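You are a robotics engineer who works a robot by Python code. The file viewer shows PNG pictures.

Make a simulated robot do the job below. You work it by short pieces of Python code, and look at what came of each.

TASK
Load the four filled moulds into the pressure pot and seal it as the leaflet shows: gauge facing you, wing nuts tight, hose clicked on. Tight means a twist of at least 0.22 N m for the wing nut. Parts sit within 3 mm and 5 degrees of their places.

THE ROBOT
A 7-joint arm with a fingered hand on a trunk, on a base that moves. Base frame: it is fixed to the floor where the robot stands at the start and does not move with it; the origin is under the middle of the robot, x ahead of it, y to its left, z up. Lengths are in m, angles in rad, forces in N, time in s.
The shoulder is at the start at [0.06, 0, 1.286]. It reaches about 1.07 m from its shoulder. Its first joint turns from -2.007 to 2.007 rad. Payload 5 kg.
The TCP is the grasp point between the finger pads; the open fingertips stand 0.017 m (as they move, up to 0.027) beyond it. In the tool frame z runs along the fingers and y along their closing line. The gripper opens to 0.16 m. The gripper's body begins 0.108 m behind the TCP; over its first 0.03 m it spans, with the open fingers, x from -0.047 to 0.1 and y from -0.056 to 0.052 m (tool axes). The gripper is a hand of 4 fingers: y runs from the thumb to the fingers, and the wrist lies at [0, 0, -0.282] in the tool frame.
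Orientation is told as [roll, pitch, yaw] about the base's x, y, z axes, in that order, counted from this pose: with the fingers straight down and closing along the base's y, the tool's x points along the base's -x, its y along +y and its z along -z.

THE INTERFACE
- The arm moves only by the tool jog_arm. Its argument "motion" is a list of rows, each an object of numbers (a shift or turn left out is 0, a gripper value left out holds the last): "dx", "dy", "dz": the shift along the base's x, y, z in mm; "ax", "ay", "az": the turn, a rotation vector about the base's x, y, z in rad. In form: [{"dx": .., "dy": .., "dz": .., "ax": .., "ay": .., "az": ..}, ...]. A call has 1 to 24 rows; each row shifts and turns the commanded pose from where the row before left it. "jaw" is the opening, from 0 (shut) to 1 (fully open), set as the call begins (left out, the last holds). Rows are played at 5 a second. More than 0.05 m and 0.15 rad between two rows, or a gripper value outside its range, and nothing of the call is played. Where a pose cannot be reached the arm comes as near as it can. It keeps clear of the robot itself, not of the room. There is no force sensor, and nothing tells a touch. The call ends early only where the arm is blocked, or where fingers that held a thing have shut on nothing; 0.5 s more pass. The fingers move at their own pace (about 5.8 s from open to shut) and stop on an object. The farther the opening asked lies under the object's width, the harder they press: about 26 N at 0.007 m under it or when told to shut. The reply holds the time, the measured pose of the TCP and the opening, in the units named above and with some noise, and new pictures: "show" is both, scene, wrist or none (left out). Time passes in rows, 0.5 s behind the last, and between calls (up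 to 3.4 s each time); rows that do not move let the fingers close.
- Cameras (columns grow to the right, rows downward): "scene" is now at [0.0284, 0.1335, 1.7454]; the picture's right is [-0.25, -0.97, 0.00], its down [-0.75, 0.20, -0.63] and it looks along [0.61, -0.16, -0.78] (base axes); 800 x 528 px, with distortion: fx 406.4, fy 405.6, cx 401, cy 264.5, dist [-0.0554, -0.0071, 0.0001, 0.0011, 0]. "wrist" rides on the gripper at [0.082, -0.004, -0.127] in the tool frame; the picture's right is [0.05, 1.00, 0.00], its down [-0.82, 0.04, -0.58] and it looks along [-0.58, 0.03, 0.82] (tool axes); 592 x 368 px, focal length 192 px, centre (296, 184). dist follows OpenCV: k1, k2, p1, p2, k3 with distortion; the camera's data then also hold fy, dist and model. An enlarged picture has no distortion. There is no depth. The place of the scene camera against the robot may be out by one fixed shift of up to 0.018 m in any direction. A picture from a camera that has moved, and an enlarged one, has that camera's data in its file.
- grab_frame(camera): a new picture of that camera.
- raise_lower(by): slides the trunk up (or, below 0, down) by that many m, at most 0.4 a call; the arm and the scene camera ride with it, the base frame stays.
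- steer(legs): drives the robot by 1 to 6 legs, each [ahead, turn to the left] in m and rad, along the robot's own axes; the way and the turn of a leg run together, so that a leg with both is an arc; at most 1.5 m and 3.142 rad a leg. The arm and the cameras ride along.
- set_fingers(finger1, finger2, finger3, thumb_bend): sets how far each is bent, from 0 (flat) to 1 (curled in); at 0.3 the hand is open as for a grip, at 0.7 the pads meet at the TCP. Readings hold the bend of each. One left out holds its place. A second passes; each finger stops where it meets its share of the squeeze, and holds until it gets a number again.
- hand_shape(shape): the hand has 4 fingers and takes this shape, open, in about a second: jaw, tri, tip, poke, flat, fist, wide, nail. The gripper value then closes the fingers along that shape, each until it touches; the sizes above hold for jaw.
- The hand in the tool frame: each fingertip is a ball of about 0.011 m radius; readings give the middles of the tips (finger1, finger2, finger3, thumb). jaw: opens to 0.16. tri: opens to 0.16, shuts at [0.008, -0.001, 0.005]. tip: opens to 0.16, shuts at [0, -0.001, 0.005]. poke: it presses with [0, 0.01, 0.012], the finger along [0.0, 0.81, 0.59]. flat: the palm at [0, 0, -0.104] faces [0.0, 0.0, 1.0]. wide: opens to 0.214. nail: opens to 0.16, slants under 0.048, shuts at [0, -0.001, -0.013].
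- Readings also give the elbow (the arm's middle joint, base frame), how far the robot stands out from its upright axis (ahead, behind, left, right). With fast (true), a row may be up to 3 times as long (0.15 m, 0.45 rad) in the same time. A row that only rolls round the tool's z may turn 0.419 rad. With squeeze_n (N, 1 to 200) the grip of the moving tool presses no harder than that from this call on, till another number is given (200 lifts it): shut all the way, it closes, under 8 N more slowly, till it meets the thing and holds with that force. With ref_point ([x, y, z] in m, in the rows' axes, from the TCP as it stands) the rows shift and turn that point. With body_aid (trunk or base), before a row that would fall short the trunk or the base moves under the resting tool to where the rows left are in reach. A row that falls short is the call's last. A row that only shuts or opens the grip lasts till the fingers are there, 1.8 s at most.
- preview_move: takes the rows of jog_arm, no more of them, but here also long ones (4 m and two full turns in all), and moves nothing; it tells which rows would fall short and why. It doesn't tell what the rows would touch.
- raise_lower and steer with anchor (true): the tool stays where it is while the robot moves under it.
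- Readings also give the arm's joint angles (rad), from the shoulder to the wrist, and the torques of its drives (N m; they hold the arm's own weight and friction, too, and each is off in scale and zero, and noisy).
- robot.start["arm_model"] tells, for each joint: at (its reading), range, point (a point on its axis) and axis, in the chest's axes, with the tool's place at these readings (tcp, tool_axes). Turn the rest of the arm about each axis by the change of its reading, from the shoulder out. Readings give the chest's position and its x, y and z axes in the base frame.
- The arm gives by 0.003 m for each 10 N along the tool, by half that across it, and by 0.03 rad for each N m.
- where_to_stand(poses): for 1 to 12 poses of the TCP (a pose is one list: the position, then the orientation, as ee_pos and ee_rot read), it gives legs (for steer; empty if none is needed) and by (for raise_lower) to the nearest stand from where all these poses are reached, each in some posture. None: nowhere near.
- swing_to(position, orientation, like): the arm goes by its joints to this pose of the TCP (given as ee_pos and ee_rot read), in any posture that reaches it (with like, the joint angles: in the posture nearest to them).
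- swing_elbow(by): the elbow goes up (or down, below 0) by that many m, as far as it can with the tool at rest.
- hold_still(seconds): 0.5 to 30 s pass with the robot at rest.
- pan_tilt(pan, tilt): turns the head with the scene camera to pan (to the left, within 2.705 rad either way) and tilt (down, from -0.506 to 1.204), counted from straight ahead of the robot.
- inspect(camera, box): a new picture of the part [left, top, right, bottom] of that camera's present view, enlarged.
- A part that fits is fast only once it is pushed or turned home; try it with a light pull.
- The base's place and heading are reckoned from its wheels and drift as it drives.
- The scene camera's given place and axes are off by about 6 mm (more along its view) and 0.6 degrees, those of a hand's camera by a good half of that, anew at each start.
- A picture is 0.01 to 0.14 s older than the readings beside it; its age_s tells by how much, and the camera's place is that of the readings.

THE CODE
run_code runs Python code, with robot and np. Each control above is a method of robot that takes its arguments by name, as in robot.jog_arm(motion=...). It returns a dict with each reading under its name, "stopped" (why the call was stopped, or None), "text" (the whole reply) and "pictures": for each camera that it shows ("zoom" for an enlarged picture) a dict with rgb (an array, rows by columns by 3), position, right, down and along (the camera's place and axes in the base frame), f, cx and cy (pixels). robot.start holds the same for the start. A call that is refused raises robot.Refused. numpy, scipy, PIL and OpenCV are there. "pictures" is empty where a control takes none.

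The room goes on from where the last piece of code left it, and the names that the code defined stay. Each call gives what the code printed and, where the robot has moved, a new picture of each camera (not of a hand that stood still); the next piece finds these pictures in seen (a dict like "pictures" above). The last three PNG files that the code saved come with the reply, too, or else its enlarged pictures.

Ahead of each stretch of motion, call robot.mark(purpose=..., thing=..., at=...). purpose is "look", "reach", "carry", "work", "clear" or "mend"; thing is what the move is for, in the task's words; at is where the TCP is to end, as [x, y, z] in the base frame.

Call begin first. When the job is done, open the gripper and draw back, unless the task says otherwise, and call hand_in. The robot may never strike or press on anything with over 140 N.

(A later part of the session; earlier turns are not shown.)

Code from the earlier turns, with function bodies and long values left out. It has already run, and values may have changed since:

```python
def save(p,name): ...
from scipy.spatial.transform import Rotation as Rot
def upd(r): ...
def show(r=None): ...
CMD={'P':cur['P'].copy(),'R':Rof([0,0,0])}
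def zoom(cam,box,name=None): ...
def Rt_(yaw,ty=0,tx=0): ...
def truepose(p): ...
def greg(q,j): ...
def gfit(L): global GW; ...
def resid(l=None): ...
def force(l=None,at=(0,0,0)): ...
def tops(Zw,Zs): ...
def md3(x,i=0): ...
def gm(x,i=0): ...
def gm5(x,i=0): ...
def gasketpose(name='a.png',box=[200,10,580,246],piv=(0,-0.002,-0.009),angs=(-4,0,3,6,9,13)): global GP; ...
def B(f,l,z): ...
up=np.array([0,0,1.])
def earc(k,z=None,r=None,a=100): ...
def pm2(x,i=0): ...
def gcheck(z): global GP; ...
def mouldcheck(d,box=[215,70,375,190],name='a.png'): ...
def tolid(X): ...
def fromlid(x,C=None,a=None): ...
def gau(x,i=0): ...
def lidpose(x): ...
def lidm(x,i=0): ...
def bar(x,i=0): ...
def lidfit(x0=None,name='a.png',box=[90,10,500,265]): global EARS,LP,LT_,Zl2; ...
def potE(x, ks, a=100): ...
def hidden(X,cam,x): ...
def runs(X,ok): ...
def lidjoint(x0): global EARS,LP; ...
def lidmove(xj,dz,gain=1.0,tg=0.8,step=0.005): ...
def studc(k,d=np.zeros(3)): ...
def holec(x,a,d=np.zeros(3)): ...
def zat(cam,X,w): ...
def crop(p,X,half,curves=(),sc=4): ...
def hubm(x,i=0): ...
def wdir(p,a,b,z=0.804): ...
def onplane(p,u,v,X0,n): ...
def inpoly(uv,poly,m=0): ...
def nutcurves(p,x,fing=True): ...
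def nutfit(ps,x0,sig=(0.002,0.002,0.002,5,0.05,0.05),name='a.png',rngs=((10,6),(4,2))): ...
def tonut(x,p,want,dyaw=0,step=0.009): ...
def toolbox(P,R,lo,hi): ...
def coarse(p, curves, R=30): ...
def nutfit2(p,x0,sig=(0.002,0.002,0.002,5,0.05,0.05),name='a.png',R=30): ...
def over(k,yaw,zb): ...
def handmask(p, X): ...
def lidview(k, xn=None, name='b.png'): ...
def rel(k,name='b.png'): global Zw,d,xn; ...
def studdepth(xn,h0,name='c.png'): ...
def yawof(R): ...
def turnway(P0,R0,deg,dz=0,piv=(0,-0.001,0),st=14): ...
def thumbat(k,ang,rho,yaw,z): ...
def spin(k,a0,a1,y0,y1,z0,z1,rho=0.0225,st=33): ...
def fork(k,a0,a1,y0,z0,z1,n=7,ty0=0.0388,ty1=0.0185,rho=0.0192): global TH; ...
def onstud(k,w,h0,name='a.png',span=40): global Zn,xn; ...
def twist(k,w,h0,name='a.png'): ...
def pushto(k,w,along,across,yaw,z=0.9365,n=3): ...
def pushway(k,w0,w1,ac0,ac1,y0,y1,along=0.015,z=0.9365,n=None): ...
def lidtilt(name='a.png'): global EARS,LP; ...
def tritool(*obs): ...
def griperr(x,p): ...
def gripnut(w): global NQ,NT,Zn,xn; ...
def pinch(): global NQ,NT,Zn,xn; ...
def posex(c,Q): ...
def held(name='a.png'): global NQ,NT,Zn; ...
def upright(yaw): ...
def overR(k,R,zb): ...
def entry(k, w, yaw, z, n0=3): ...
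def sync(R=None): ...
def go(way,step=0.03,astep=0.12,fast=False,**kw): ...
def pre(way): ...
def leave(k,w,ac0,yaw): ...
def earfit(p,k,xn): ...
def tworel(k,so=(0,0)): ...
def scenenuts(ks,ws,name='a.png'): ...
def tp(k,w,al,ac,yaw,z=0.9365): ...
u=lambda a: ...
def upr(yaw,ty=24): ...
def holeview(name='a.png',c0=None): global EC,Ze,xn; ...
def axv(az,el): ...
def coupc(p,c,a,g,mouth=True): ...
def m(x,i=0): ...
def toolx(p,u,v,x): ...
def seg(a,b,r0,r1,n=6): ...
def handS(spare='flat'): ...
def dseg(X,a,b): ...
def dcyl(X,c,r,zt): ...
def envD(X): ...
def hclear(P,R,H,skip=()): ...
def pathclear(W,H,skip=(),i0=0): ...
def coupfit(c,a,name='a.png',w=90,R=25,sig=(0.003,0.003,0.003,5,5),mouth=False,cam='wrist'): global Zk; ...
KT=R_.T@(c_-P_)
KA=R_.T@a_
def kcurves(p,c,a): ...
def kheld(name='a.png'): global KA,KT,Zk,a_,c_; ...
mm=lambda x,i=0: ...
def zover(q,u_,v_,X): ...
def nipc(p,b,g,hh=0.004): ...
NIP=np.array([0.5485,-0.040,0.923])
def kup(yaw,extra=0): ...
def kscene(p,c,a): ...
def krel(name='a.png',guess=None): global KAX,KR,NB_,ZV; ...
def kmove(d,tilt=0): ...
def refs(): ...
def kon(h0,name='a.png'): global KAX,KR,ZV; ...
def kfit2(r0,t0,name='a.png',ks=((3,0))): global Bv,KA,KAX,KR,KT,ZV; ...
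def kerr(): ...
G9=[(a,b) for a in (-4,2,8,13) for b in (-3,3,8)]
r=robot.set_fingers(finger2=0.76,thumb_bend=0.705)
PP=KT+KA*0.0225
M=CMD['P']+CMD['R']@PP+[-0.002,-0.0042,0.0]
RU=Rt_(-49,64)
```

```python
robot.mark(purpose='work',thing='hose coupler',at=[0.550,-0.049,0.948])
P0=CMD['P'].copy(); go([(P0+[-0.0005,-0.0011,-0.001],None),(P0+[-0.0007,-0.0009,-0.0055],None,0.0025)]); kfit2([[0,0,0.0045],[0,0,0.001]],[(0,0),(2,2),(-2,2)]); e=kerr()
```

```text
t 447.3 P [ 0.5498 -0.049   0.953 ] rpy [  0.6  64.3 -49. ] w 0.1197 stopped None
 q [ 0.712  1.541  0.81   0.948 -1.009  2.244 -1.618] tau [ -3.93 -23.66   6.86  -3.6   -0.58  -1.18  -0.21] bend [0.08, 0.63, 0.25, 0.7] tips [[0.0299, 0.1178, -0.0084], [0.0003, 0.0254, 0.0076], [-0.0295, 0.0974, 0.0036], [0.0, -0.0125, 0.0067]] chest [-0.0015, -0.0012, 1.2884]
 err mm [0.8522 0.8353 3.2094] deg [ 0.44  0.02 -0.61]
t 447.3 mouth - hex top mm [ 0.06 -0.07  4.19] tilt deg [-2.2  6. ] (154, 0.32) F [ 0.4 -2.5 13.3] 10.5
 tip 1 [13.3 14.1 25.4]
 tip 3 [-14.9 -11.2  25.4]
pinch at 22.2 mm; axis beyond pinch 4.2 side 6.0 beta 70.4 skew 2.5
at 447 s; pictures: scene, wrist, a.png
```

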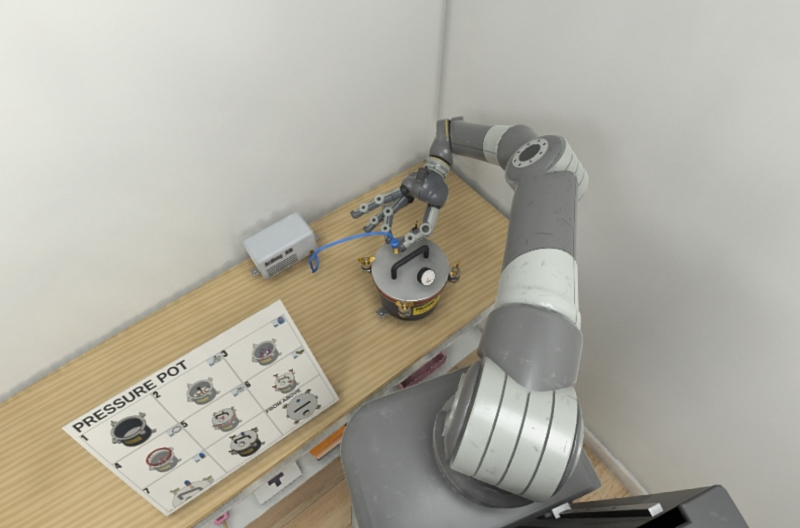

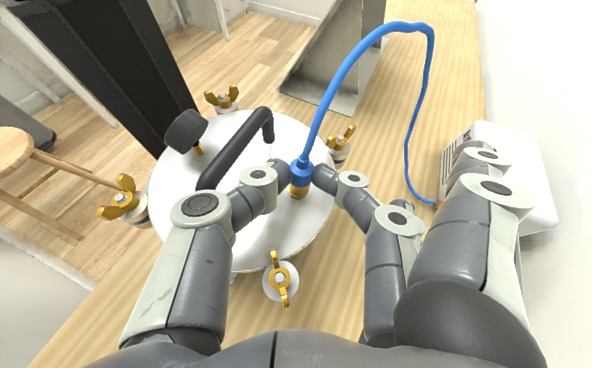

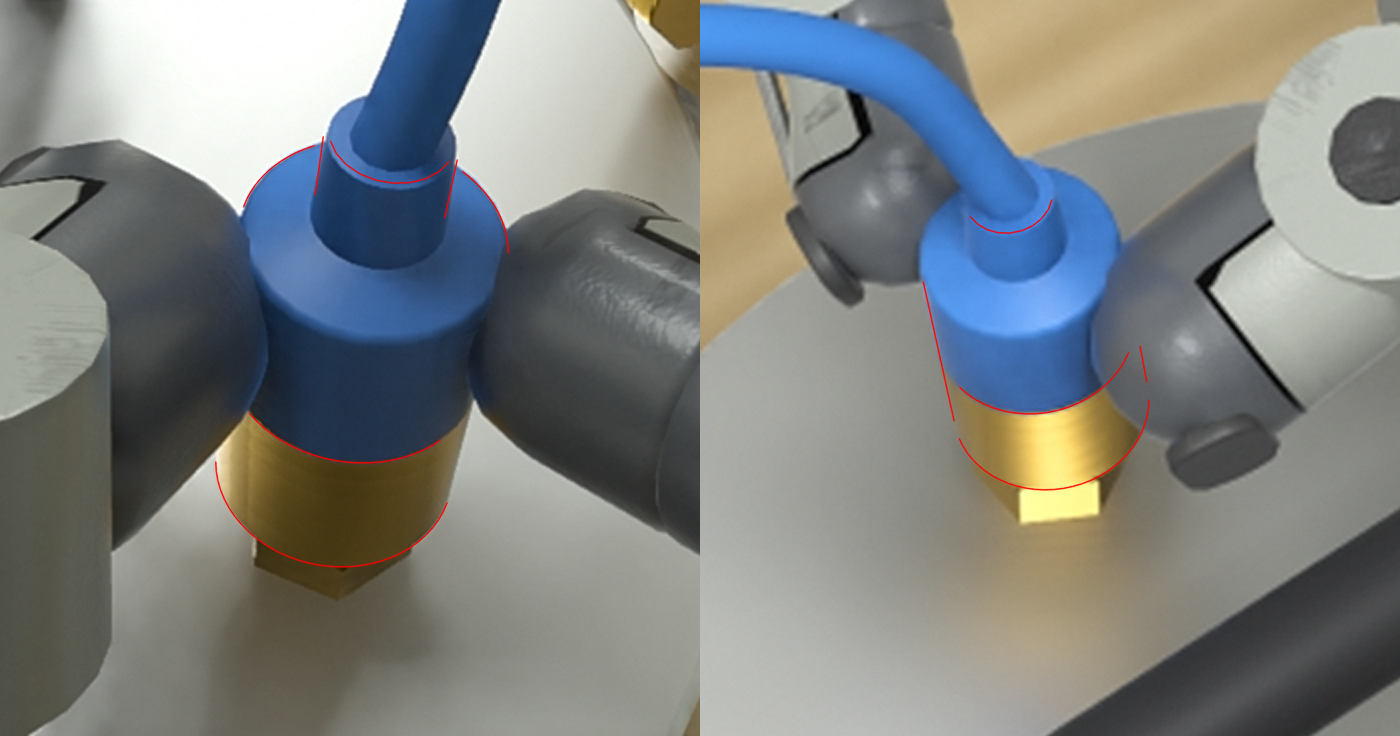

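```python
P0=CMD['P'].copy(); go([(P0+[0,0,0.010],None,0.0026)]); kfit2([[0,0,0.0045],[0,0,0.0075]],[(0,0),(2,2),(-2,5),(3,-3)]); e=kerr()
```

```text
t 448.5 P [ 0.5488 -0.0502  0.959 ] rpy [ -0.1  64.1 -49.5] w 0.1194 stopped None
 q [ 0.728  1.534  0.838  0.97  -1.03   2.238 -1.592] tau [ -2.52 -31.25  11.28  -4.18   1.59   1.98  -0.29] bend [0.08, 0.62, 0.25, 0.7] tips [[0.0299, 0.1178, -0.0084], [0.0003, 0.0254, 0.0076], [-0.0295, 0.0974, 0.0036], [0.0, -0.0125, 0.0067]] chest [-0.0004, 0.0009, 1.2867]
 err mm [-0.1478 -0.3647 -0.7906] deg [ 0.01  0.08 -0.4 ]
t 448.5 mouth - hex top mm [ 0.06 -0.04  8.38] tilt deg [-3.   6.8] (155, 0.33) F [-0.1  0.6 -2.6] 12.3
 tip 1 [12.8 14.  30.4]
 tip 3 [-15.3 -11.4  30.5]
pinch at 23.0 mm; axis beyond pinch 4.5 side 6.4 beta 71.2 skew 2.2
at 449 s; pictures: scene, wrist, a.png
```

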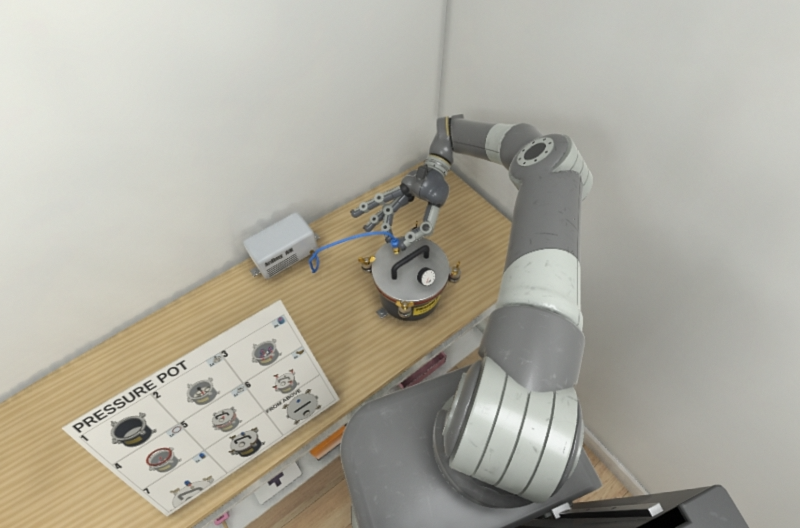

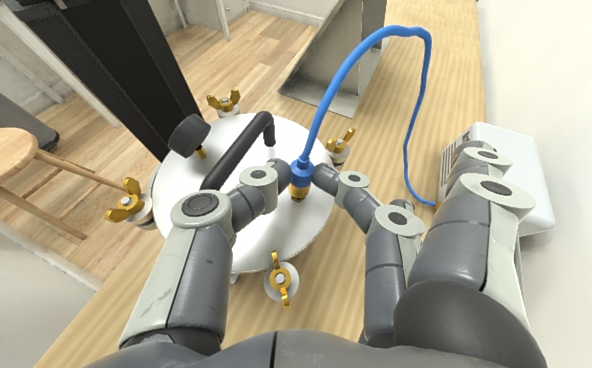

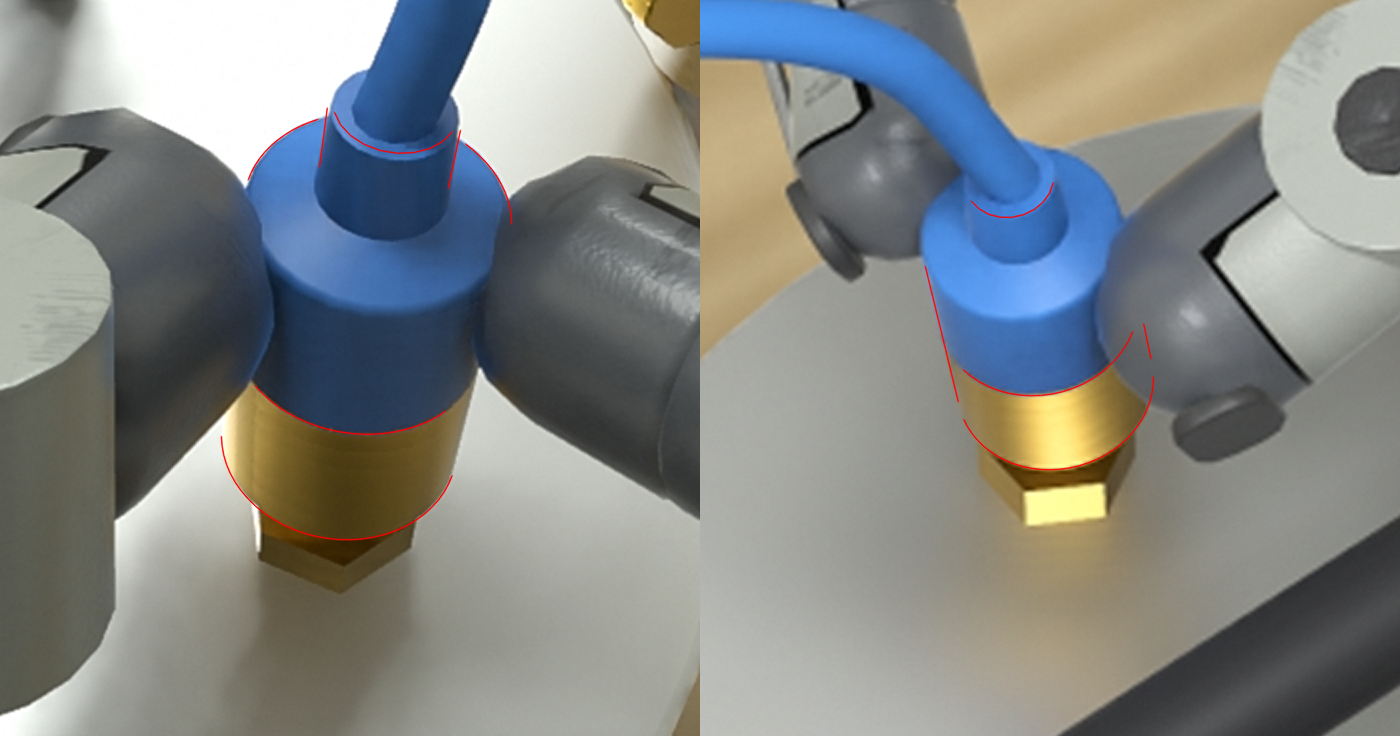

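```python
robot.mark(purpose='work',thing='hose coupler',at=[0.551,-0.052,0.976])
W=[(CMD['P']+KAX*0.007,None,0.0035),(*kmove([0,0,0.019],1),0.006,0.07)]
if pre(W):
    go(W); kheld('b.png'); Zw=zoom('wrist',[239,150,369,231],'a.png'); Zs=zat('scene',[*NIP[:2],0.95],80); save(Zs,'c.png'); print(force())
```

```text
every row is in reach
t 449.8 P [ 0.5504 -0.0534  0.9771] rpy [  6.6  71.2 -43.4] w 0.1194 stopped None
 q [ 0.693  1.578  0.803  0.852 -1.098  2.491 -1.817] tau [ -3.06 -29.95   9.54  -4.83   1.29   1.78  -0.28] bend [0.08, 0.62, 0.25, 0.7] tips [[0.0299, 0.1178, -0.0084], [0.0003, 0.0254, 0.0076], [-0.0295, 0.0974, 0.0036], [0.0, -0.0125, 0.0067]] chest [-0.0005, 0.0009, 1.2867]
 err mm [ 0.188  -0.6536 -0.6695] deg [ 0.14  0.26 -0.47]
t 449.8 mouth [ 0.5511 -0.0429  0.9525] axis [ 0.0054 -0.0018  1.    ] (97, 0.49) grip pt [-0.6  7.3  8. ] beta 71.0 skew 2.3
(array([-2.9,  1.2, -2.9]), 11.4)
at 450 s; pictures: scene, wrist, b.png, a.png, c.png
```

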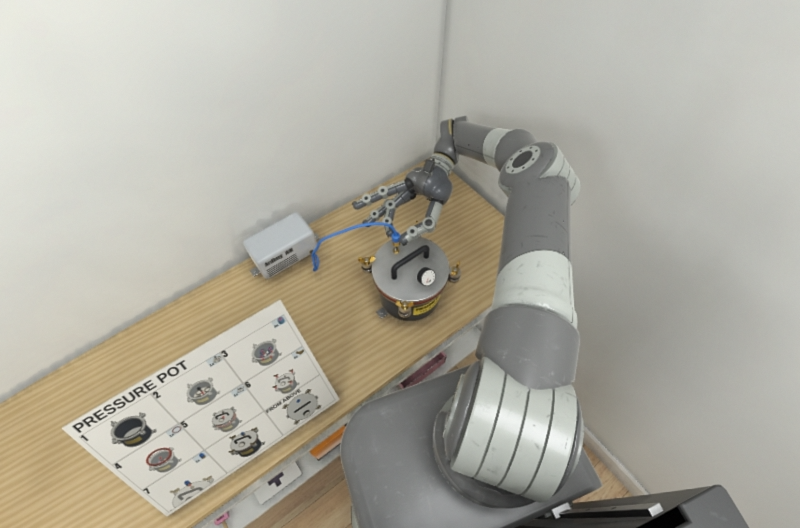

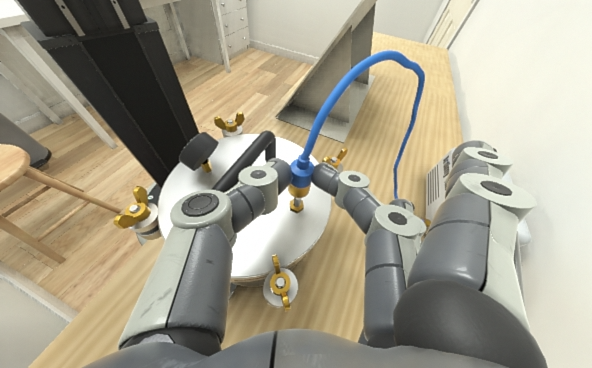

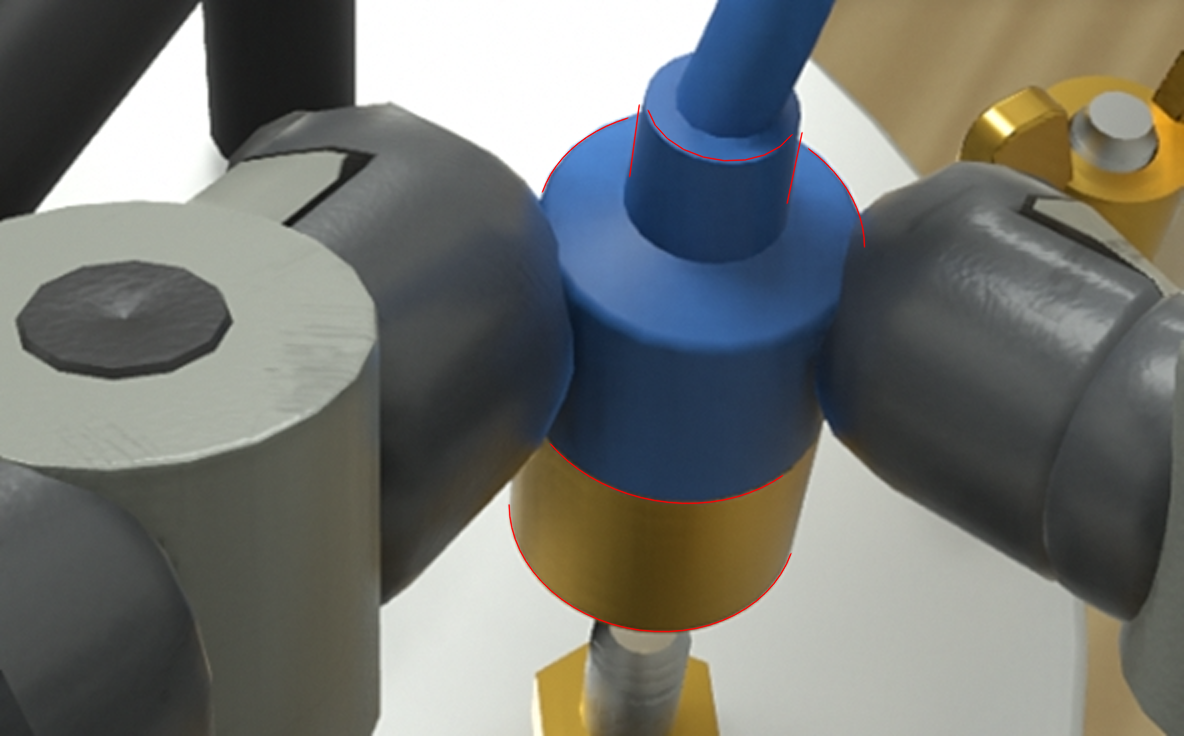

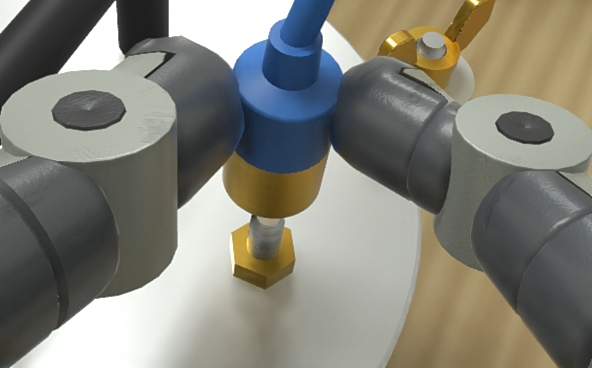

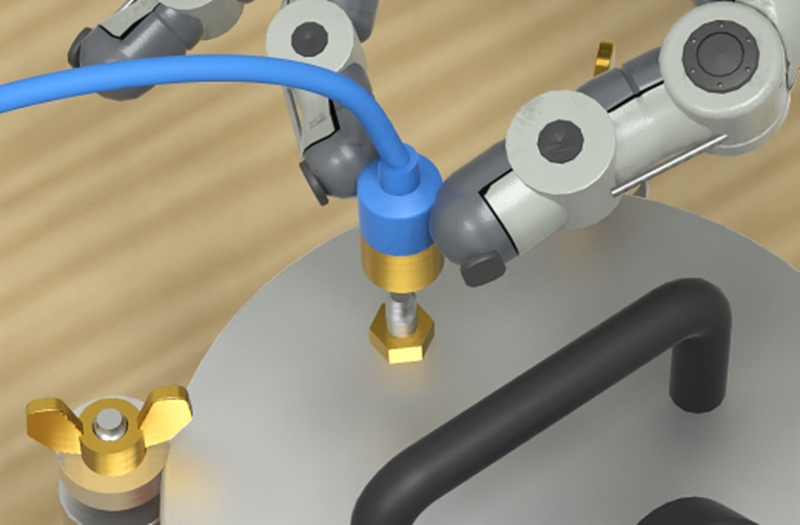

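```python
kfit2([[0,0,0.028],[0,-0.001,0.027]],[(0,0)],'b.png')
W=[(*kmove([-KR[0],-KR[1],0.0145-KR[2]],0),0.005)]
if pre(W+[(W[0][0]-up*0.016,None)]):
    go(W); kfit2([[0,0,0.0145],[0,0,0.013]],[(0,0)]); F0=force(); print(F0)
```

```text
t 449.8 mouth - hex top mm [-0.28 -0.59 27.66] tilt deg [0.  0.4] (168, 0.22) F [0.5 0.  0. ] 11.4
 tip 1 [13.9 10.7 51. ]
 tip 3 [-14.4 -14.6  49.6]
every row is in reach
t 450.8 P [ 0.5492 -0.0522  0.9626] rpy [  6.6  71.4 -43.4] w 0.1194 stopped None
 q [ 0.677  1.606  0.792  0.822 -1.105  2.492 -1.834] tau [ -3.37 -29.26   8.89  -4.62   1.24   1.76  -0.34] bend [0.08, 0.62, 0.25, 0.7] tips [[0.0299, 0.1178, -0.0084], [0.0003, 0.0254, 0.0076], [-0.0295, 0.0974, 0.0036], [0.0, -0.0125, 0.0067]] chest [-0.0006, 0.0008, 1.2867]
 err mm [-1.2879 -0.047  -2.0072] deg [ 0.26  0.39 -0.47]
t 450.8 mouth - hex top mm [-1.04  1.26 13.64] tilt deg [0.3 0.1] (171, 0.19) F [ 1.2 -0.7  0.5] 11.7
 tip 1 [13.  12.7 36.5]
 tip 3 [-15.2 -12.6  35.2]
(array([-2.2,  0.5, -2.4]), 11.7)
at 451 s; pictures: scene, wrist, b.png, a.png
```

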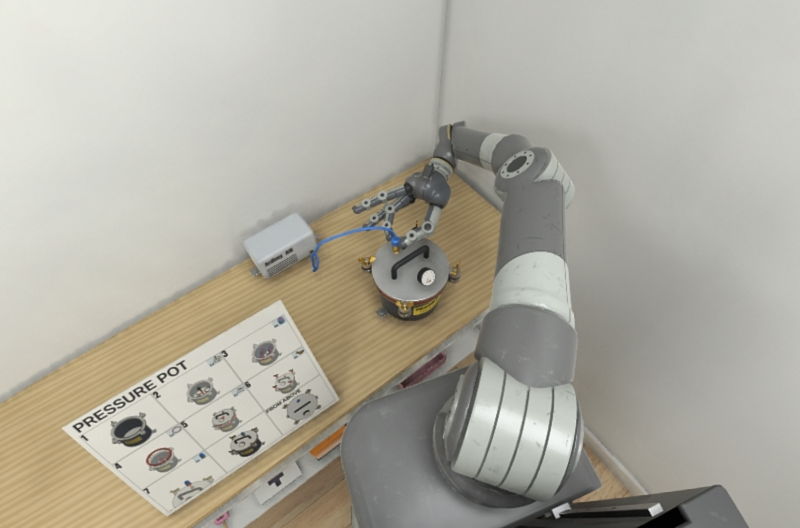

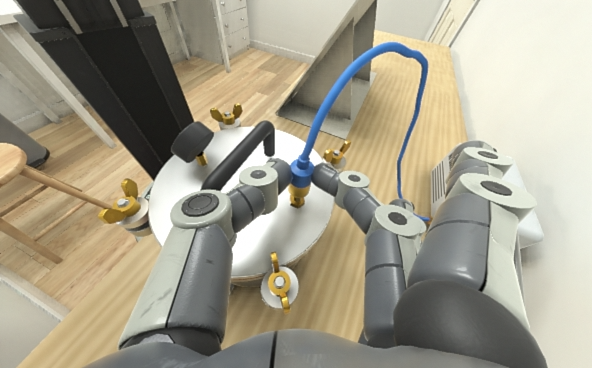

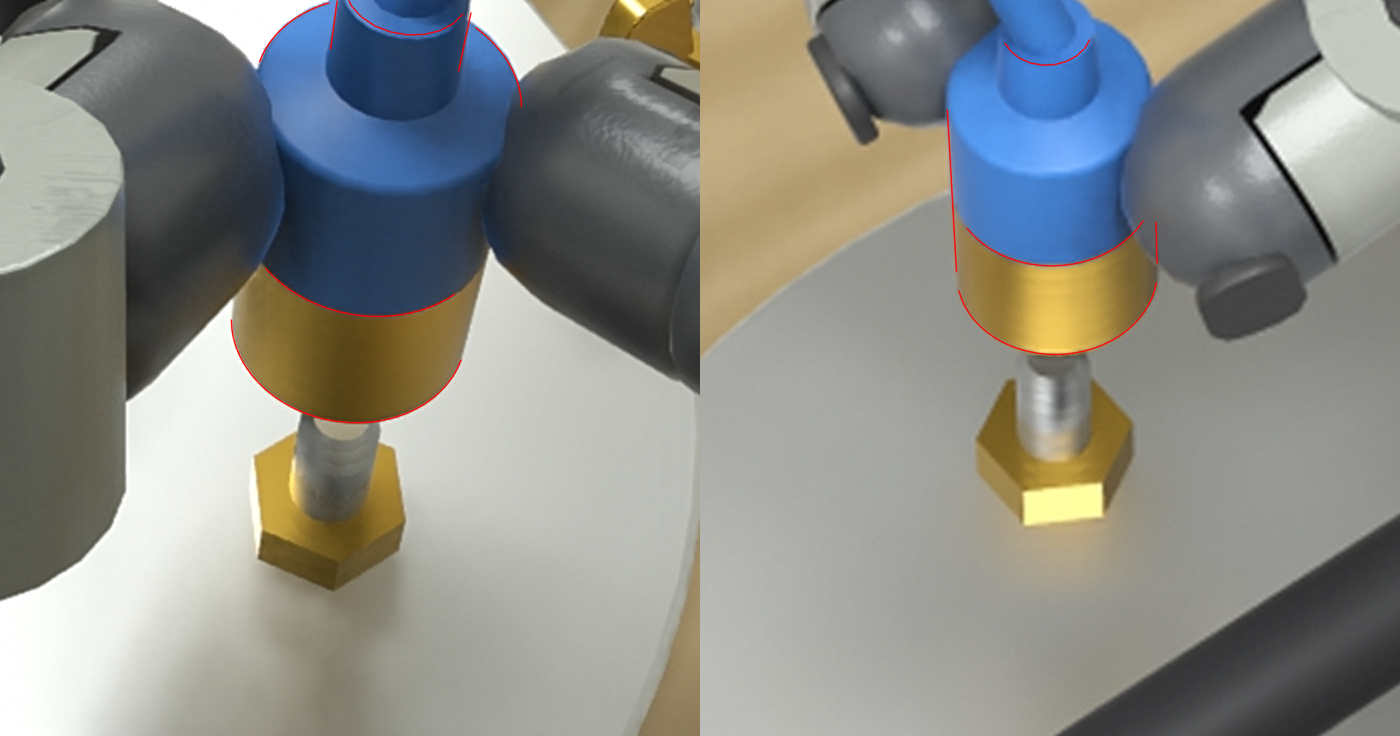

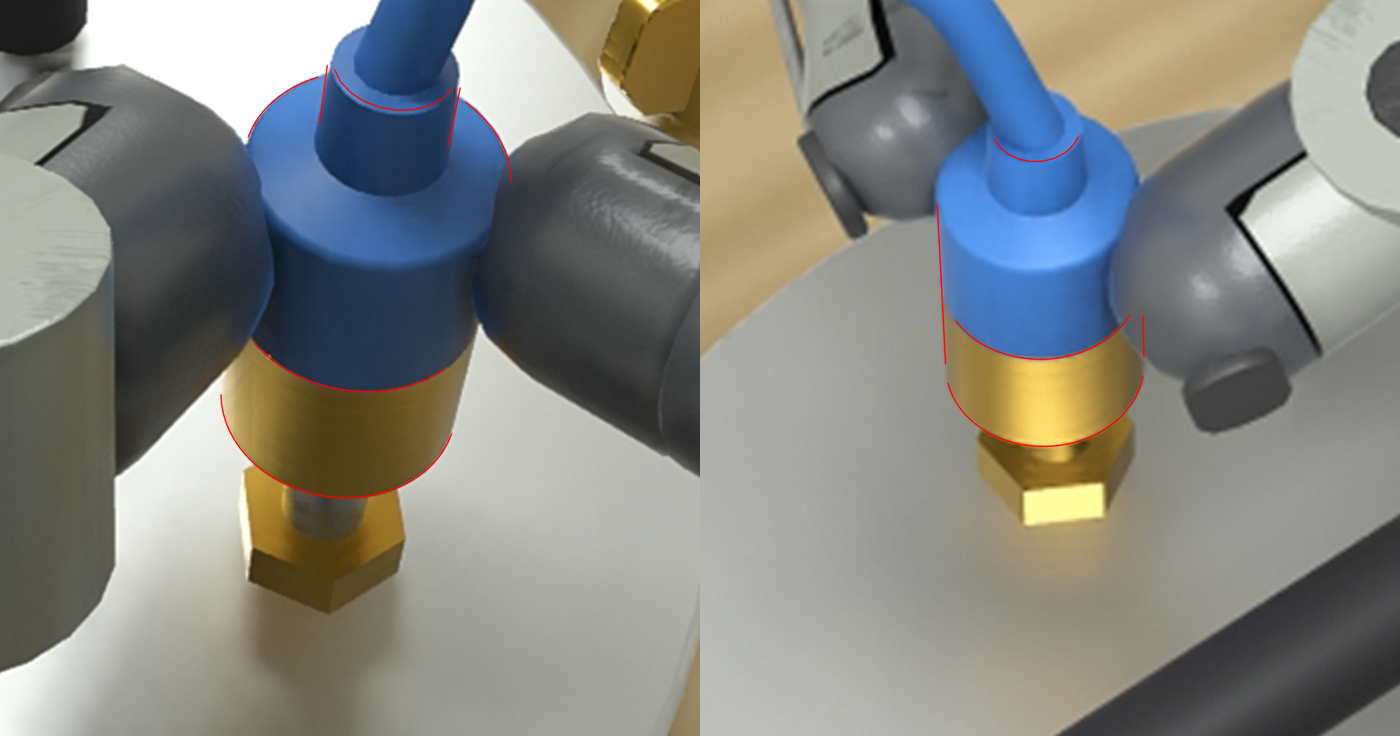

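```python
robot.mark(purpose='work',thing='hose coupler',at=[0.550,-0.053,0.952])
P0=CMD['P'].copy(); go([(P0+[0.0008,-0.001,-0.0003],None),(P0+[0.0008,-0.001,-0.0075],None,0.0025)]); kfit2([[0,0,0.0075],[0,0,0.006]],[(0,0)]); e=kerr()
```

```text
t 451.9 P [ 0.5508 -0.0553  0.9568] rpy [  6.8  71.3 -43.1] w 0.1194 stopped None
 q [ 0.663  1.621  0.778  0.784 -1.124  2.525 -1.873] tau [ -3.33 -28.64   7.87  -5.01   0.57   0.75  -0.23] bend [0.08, 0.62, 0.25, 0.7] tips [[0.0299, 0.1178, -0.0084], [0.0003, 0.0254, 0.0076], [-0.0295, 0.0974, 0.0036], [0.0, -0.0125, 0.0067]] chest [-0.0008, 0.0009, 1.2868]
 err mm [-0.4879 -2.147  -0.3072] deg [ 0.26  0.31 -0.34]
t 451.9 mouth - hex top mm [0.14 0.02 8.43] tilt deg [ 1.6 -1.8] (177, 0.29) F [-1.5  0.6  4.1] 11.4
 tip 1 [14.9 10.5 31.1]
 tip 3 [-13.4 -14.8  29.7]
pinch at 23.1 mm; axis beyond pinch 4.8 side 6.5 beta 69.2 skew 2.2
at 452 s; pictures: scene, wrist, a.png
```

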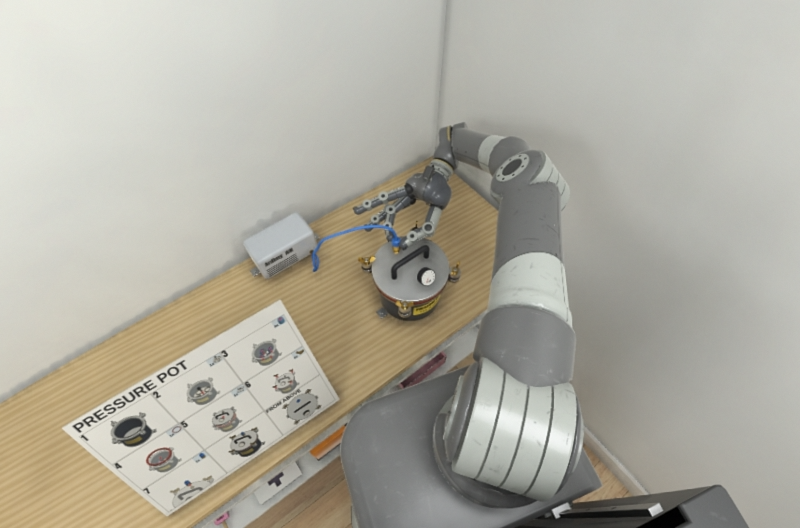

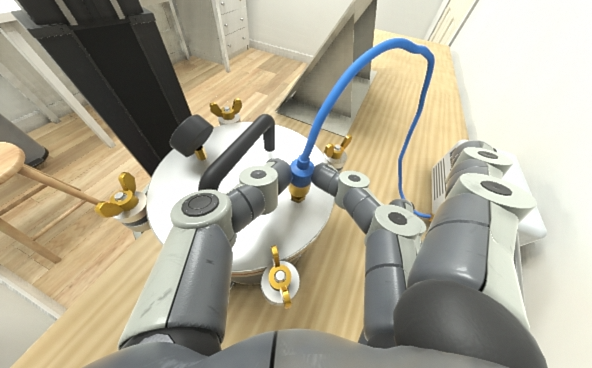

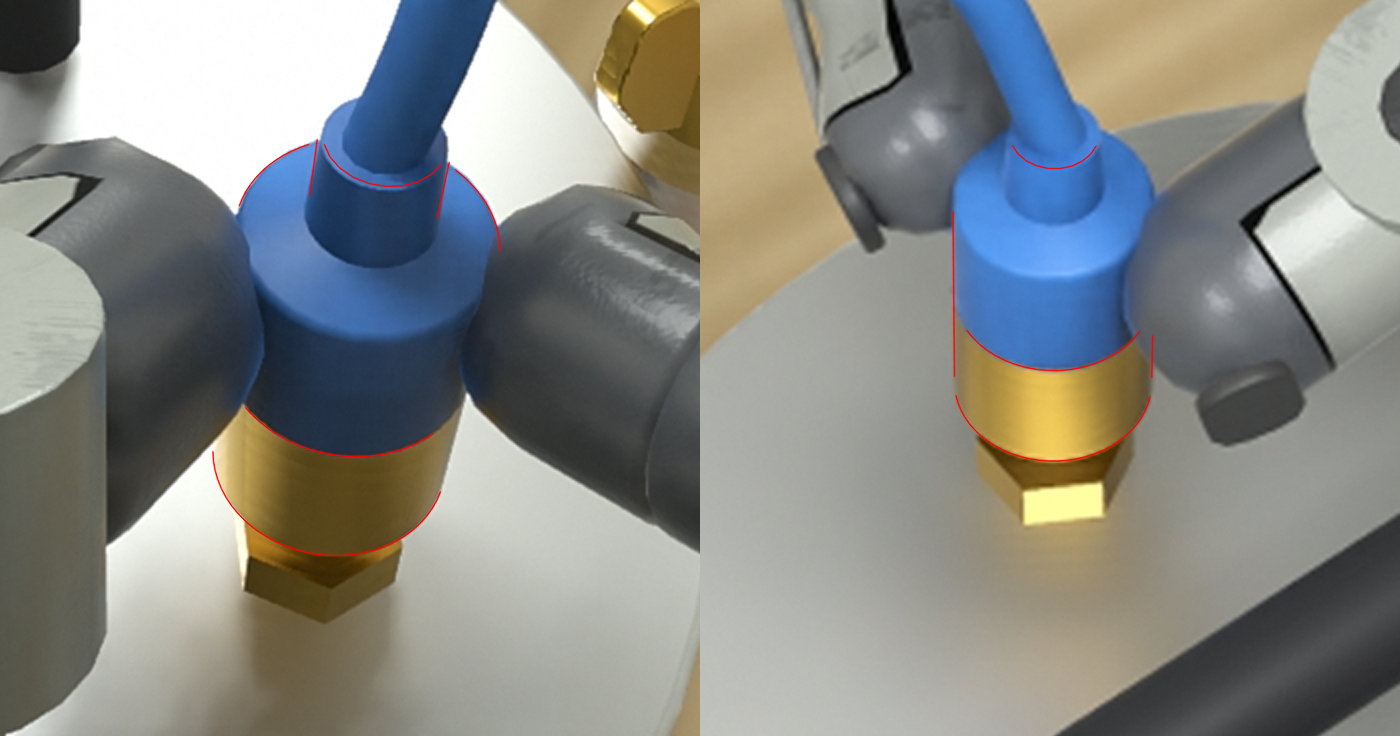

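```python
P0=CMD['P'].copy(); go([(P0+[-0.0005,0.0006,-0.0055],None,0.002)]); kfit2([[0,0,0.0045],[0,0,0.006],[0,0,0.003]],[(0,0),(2,-2)]); e=kerr()
```

```text
t 452.6 P [ 0.5506 -0.0523  0.9536] rpy [  7.2  71.6 -42.9] w 0.1193 stopped None
 q [ 0.661  1.63   0.778  0.778 -1.121  2.52  -1.874] tau [ -3.48 -26.29   5.97  -3.85  -0.15  -0.2   -0.23] bend [0.08, 0.62, 0.25, 0.7] tips [[0.0299, 0.1178, -0.0084], [0.0003, 0.0254, 0.0076], [-0.0295, 0.0974, 0.0036], [0.0, -0.0125, 0.0067]] chest [-0.0009, -0.0003, 1.2872]
 err mm [-0.1879  0.253   1.9928] deg [ 0.51  0.39 -0.49]
t 452.6 mouth - hex top mm [ 0.11 -0.02  4.97] tilt deg [-0.3  0.1] (166, 0.31) F [ 0.5 -0.4  8.5] 12.8
 tip 1 [13.9 11.3 27.4]
 tip 3 [-14.4 -13.9  25.9]
pinch at 22.5 mm; axis beyond pinch 4.6 side 6.5 beta 72.0 skew 2.1
at 453 s; pictures: scene, wrist, a.png
```

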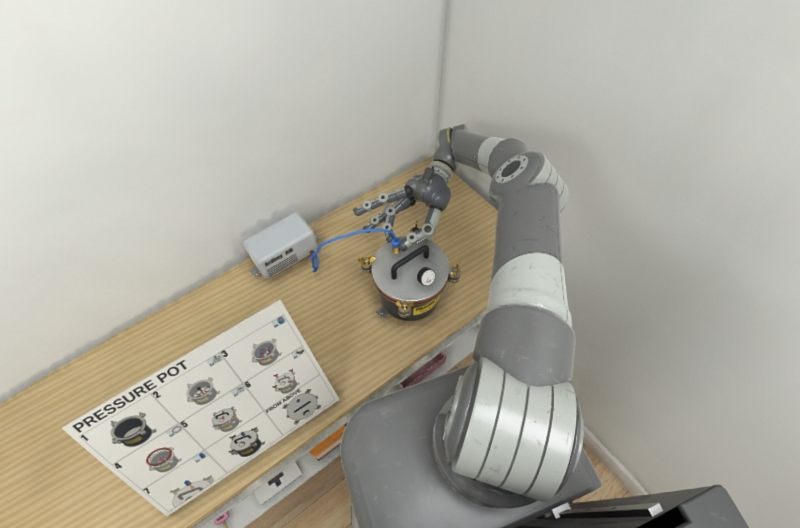

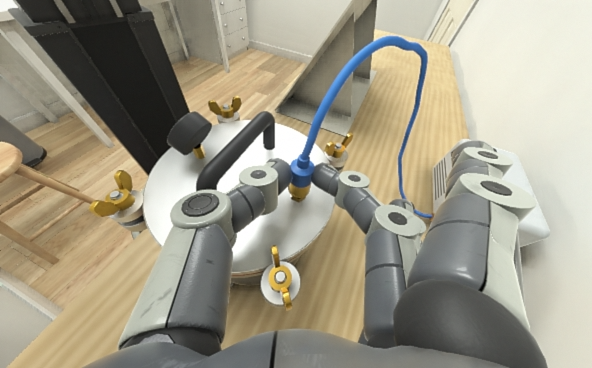

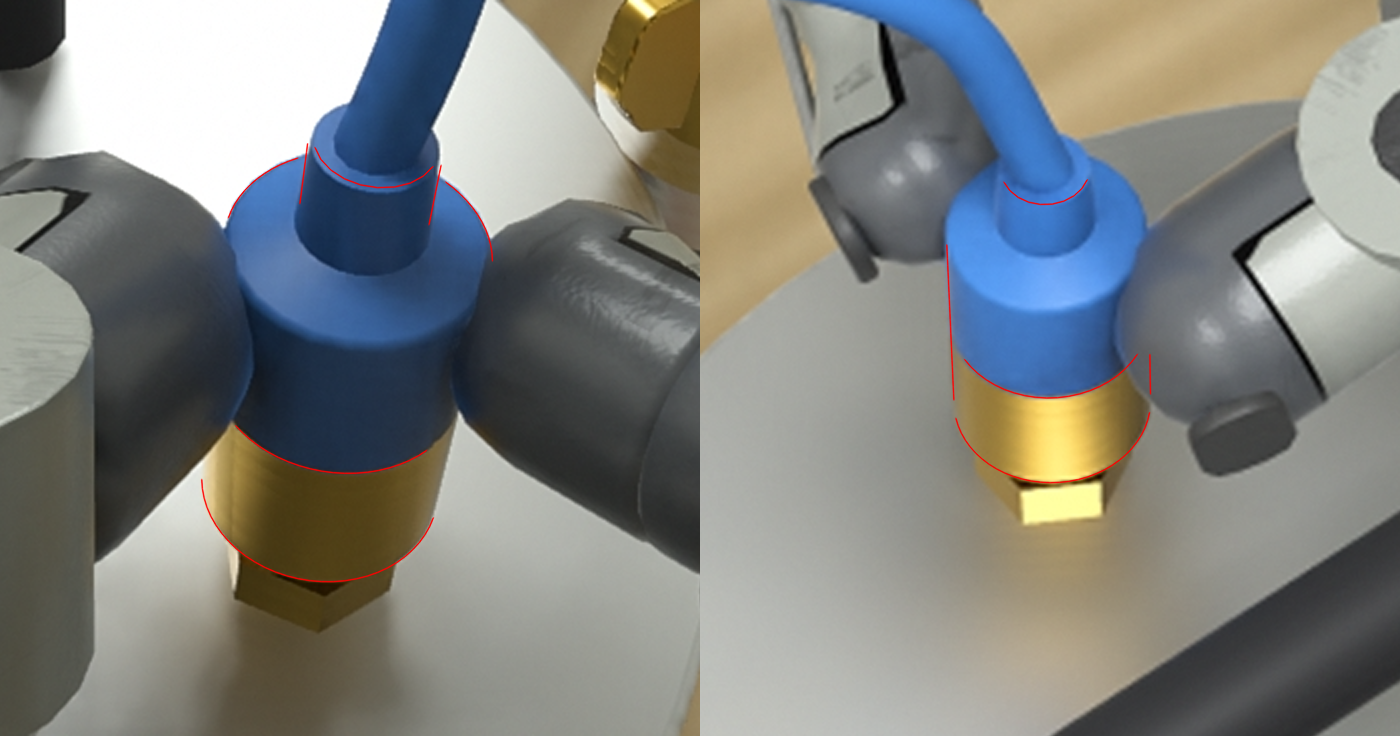

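```python
P0=CMD['P'].copy(); go([(P0+[0.0003,-0.0003,-0.004],None,0.002)]); kfit2([[0,0,0.0045],[0,0,0.003],[0,0,0.001]],[(0,0),(-2,2)]); e=kerr()
```

```text
t 453.6 P [ 0.5517 -0.0535  0.951 ] rpy [  7.3  71.5 -42.6] w 0.1187 stopped None
 q [ 0.654  1.639  0.773  0.763 -1.127  2.531 -1.888] tau [ -3.29 -25.01   6.12  -4.69  -0.45  -0.84  -0.2 ] bend [0.08, 0.62, 0.25, 0.7] tips [[0.0299, 0.1178, -0.0084], [0.0003, 0.0254, 0.0076], [-0.0295, 0.0974, 0.0036], [-0.0007, -0.0106, 0.0069]] chest [-0.0011, -0.0003, 1.2871]
 err mm [ 0.6121 -0.647   3.3928] deg [ 0.51  0.31 -0.37]
t 453.6 mouth - hex top mm [ 0.18 -0.13  3.97] tilt deg [-1.   2.9] (158, 0.34) F [-1.7 -0.3 11.6] 10.8
 tip 1 [14.4 11.2 23.7]
 tip 3 [-12.4 -12.8  21.5]
pinch at 19.4 mm; axis beyond pinch 5.7 side 6.6 beta 74.6 skew 3.4
at 454 s; pictures: scene, wrist, a.png
```

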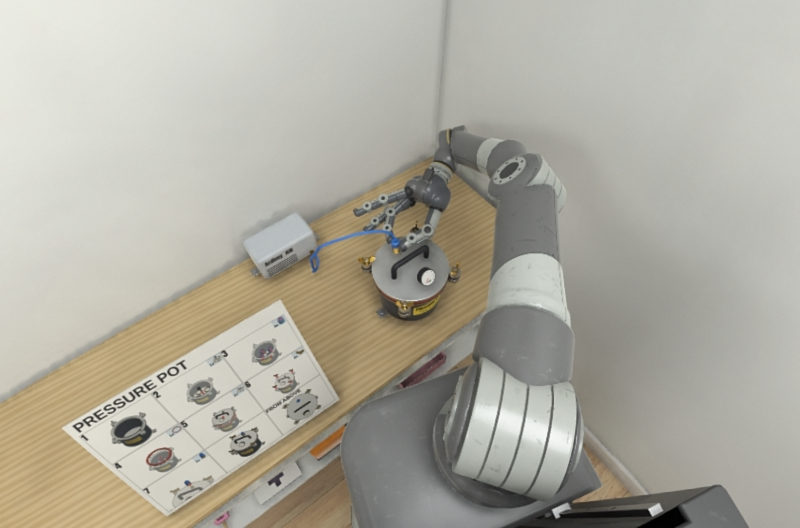

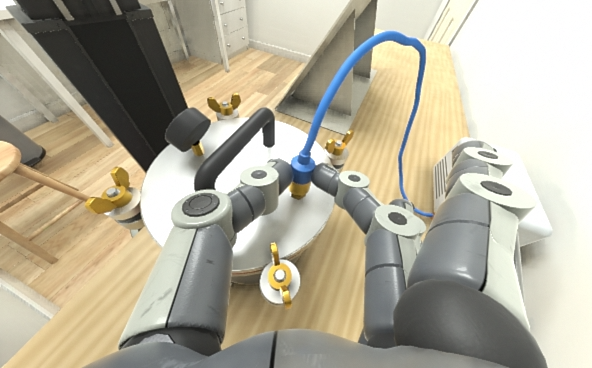

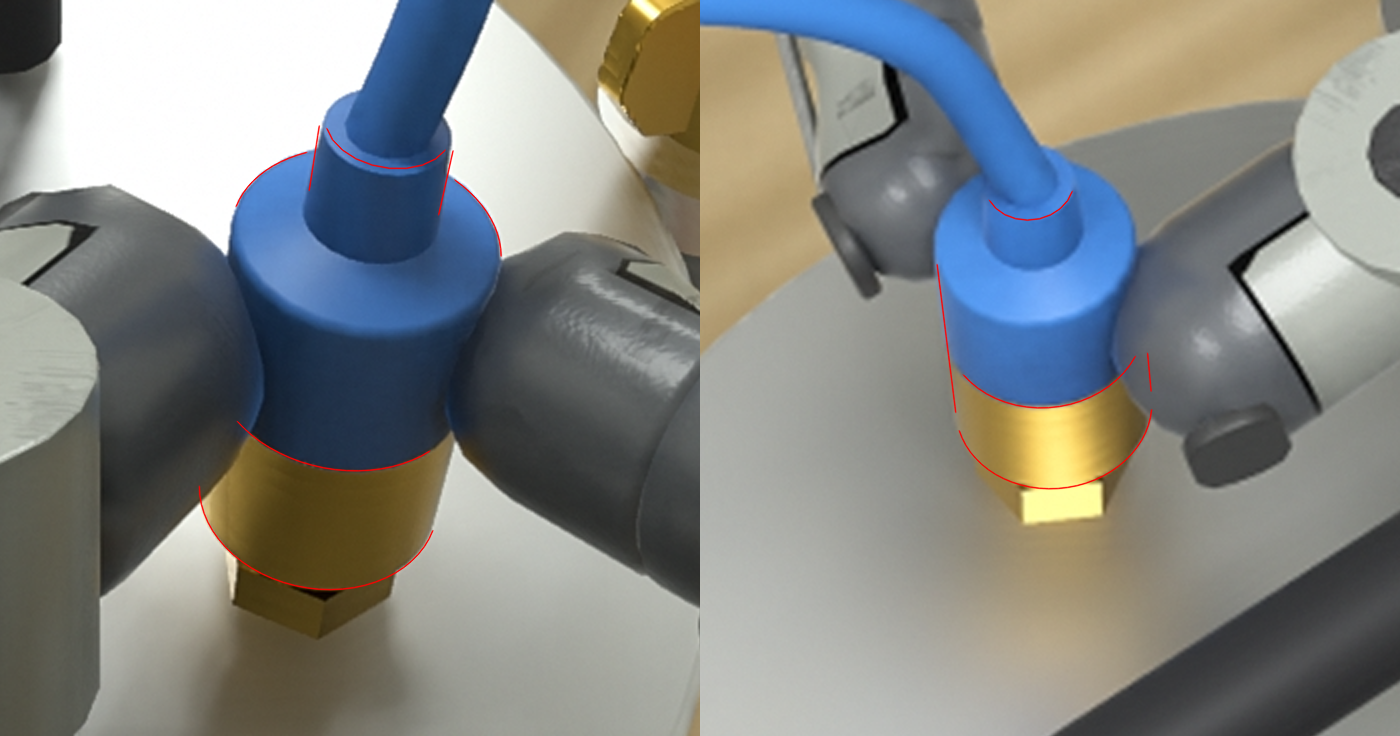

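```python
robot.mark(purpose='reach',thing='hose coupler shoulder',at=[0.549,-0.044,0.969])
go([(CMD['P']+up*0.0048,None)])
r=robot.set_fingers(finger2=0.6,thumb_bend=0.672); upd(r); show(); kfit2([[0,0,0.004],[0,0,0.0055]],[(0,0),(-2,3),(-4,6)]); e=kerr()
```

```text
t 454.2 P [ 0.551  -0.0534  0.9508] rpy [  6.8  71.4 -43.1] w 0.1184 stopped None
 q [ 0.658  1.632  0.773  0.771 -1.124  2.525 -1.881] tau [ -2.16 -29.94   8.58  -4.3    0.79   1.25  -0.22] bend [0.08, 0.62, 0.25, 0.7] tips [[0.0299, 0.1178, -0.0084], [0.0003, 0.0254, 0.0076], [-0.0295, 0.0974, 0.0036], [-0.0007, -0.0106, 0.0069]] chest [-0.0004, -0.0011, 1.286]
 err mm [-0.0879 -0.547  -1.6072] deg [ 0.32  0.34 -0.4 ]
t 455.0 P [ 0.5515 -0.0556  0.9498] rpy [  6.7  71.3 -43.1] w 0.1269 stopped None
 q [ 0.658  1.632  0.773  0.773 -1.124  2.522 -1.88 ] tau [ -2.92 -29.83   8.51  -4.91   1.12   1.57  -0.28] bend [0.08, 0.59, 0.25, 0.68] tips [[0.0299, 0.1178, -0.0084], [0.0, 0.0325, 0.0075], [-0.0295, 0.0974, 0.0036], [-0.0001, -0.0208, 0.0044]] chest [-0.0007, -0.0014, 1.2863]
t 455.0 mouth - hex top mm [ 0.09 -0.11  4.14] tilt deg [-1.1  2.8] (170, 0.33) F [-0.8  0.8  0.3] 11.6
 tip 1 [19.5 14.4 24.8]
 tip 3 [-19.1 -22.4  23.7]
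pinch at 20.4 mm; axis beyond pinch 6.6 side 7.6 beta 74.4 skew 3.1
at 455 s; pictures: scene, wrist, a.png
```

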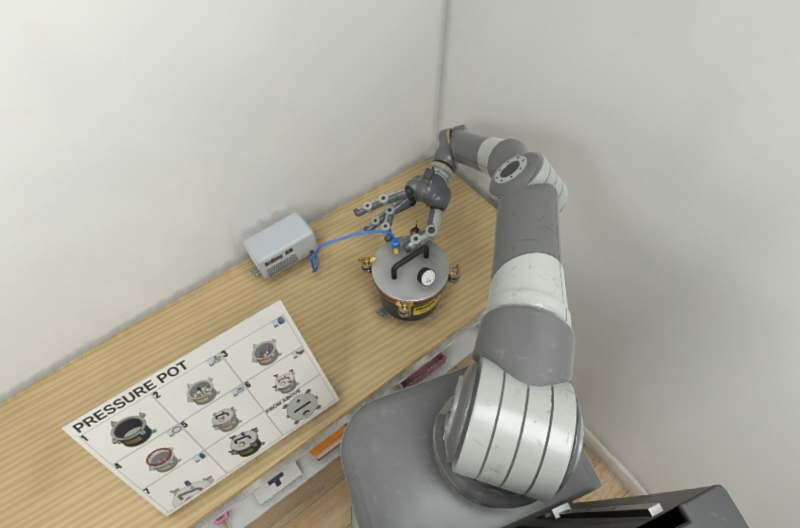

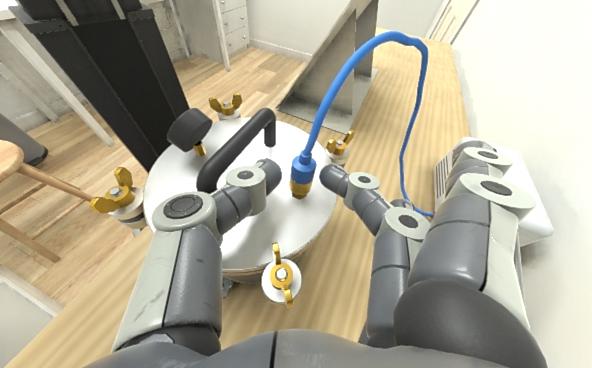

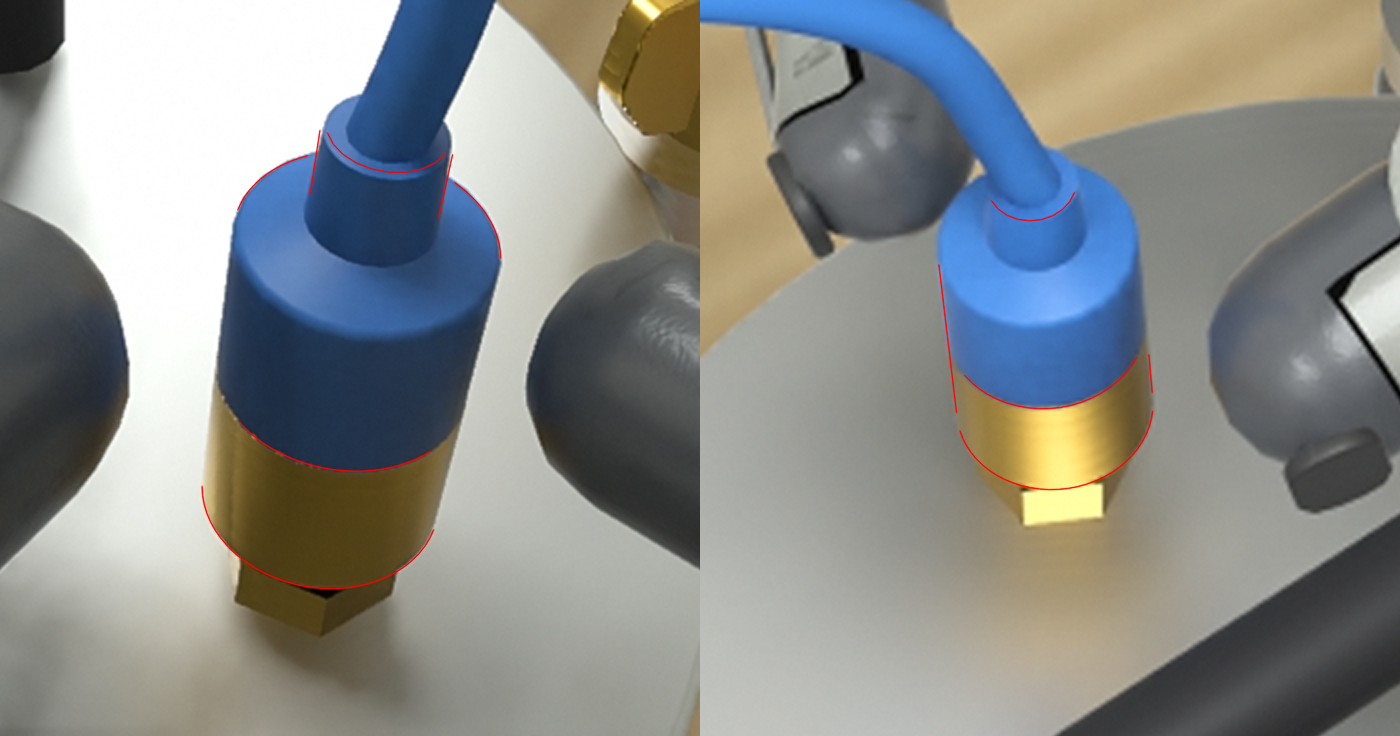

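```python
Rn=Rot.from_rotvec(u(131)*np.radians(4)).as_matrix()@Rt_(-49,66); print(Rn[:,1])
GK=np.array([0.0,0.0035,0.004]); P_,R_=truepose(ZV[0]); X=Bv[0]+KR+KAX*0.0392; Pg=CMD['P']+(X-Rn@GK)-P_; print(Pg-CMD['P'],hclear(Pg-up*0.008,Rn,handS('both')))
d=Pg-CMD['P']; Rm=Rot.from_rotvec(Rot.from_matrix(Rn@CMD['R'].T).as_rotvec()*0.67).as_matrix()@CMD['R']
W=[(CMD['P']+d*[0.45,0.45,0.8],Rm,0.008,0.1),(Pg,Rn,0.008,0.1)]
if pre(W):
    go(W); kfit2([KR],[(-1.1,2.8)]); e=kerr(); F0=force()
```

```text
[ 0.7529  0.6545 -0.0698]
[-0.0002  0.0089  0.0192] [(16.9, 'th', 'handle'), (31.8, 'f2', 'lid')]
every row is in reach
t 456.0 P [ 0.5503 -0.0441  0.9695] rpy [ -9.8  65.8 -58.5] w 0.1255 stopped None
 q [ 0.677  1.529  0.792  0.922 -1.037  2.34  -1.611] tau [ -2.77 -29.3    9.89  -4.33   1.2    1.41  -0.15] bend [0.08, 0.6, 0.25, 0.67] tips [[0.0299, 0.1178, -0.0084], [-0.0003, 0.0309, 0.0068], [-0.0295, 0.0974, 0.0036], [0.0004, -0.019, 0.0038]] chest [-0.0007, -0.0013, 1.2862]
 err mm [-0.6001 -0.1779 -2.0844] deg [ 0.11  0.09 -0.56]
t 456.0 mouth - hex top mm [-0.06 -0.02  4.24] tilt deg [-0.6  3. ] (164, 0.46) F [-0.8 -0.1  0.5] 10.7
 tip 1 [19.4 23.2 39.4]
 tip 3 [-16.7 -10.9  44.7]
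pinch at 38.6 mm; axis beyond pinch -0.8 side -1.7 beta 68.8 skew -2.6
at 456 s; pictures: scene, wrist, a.png
```

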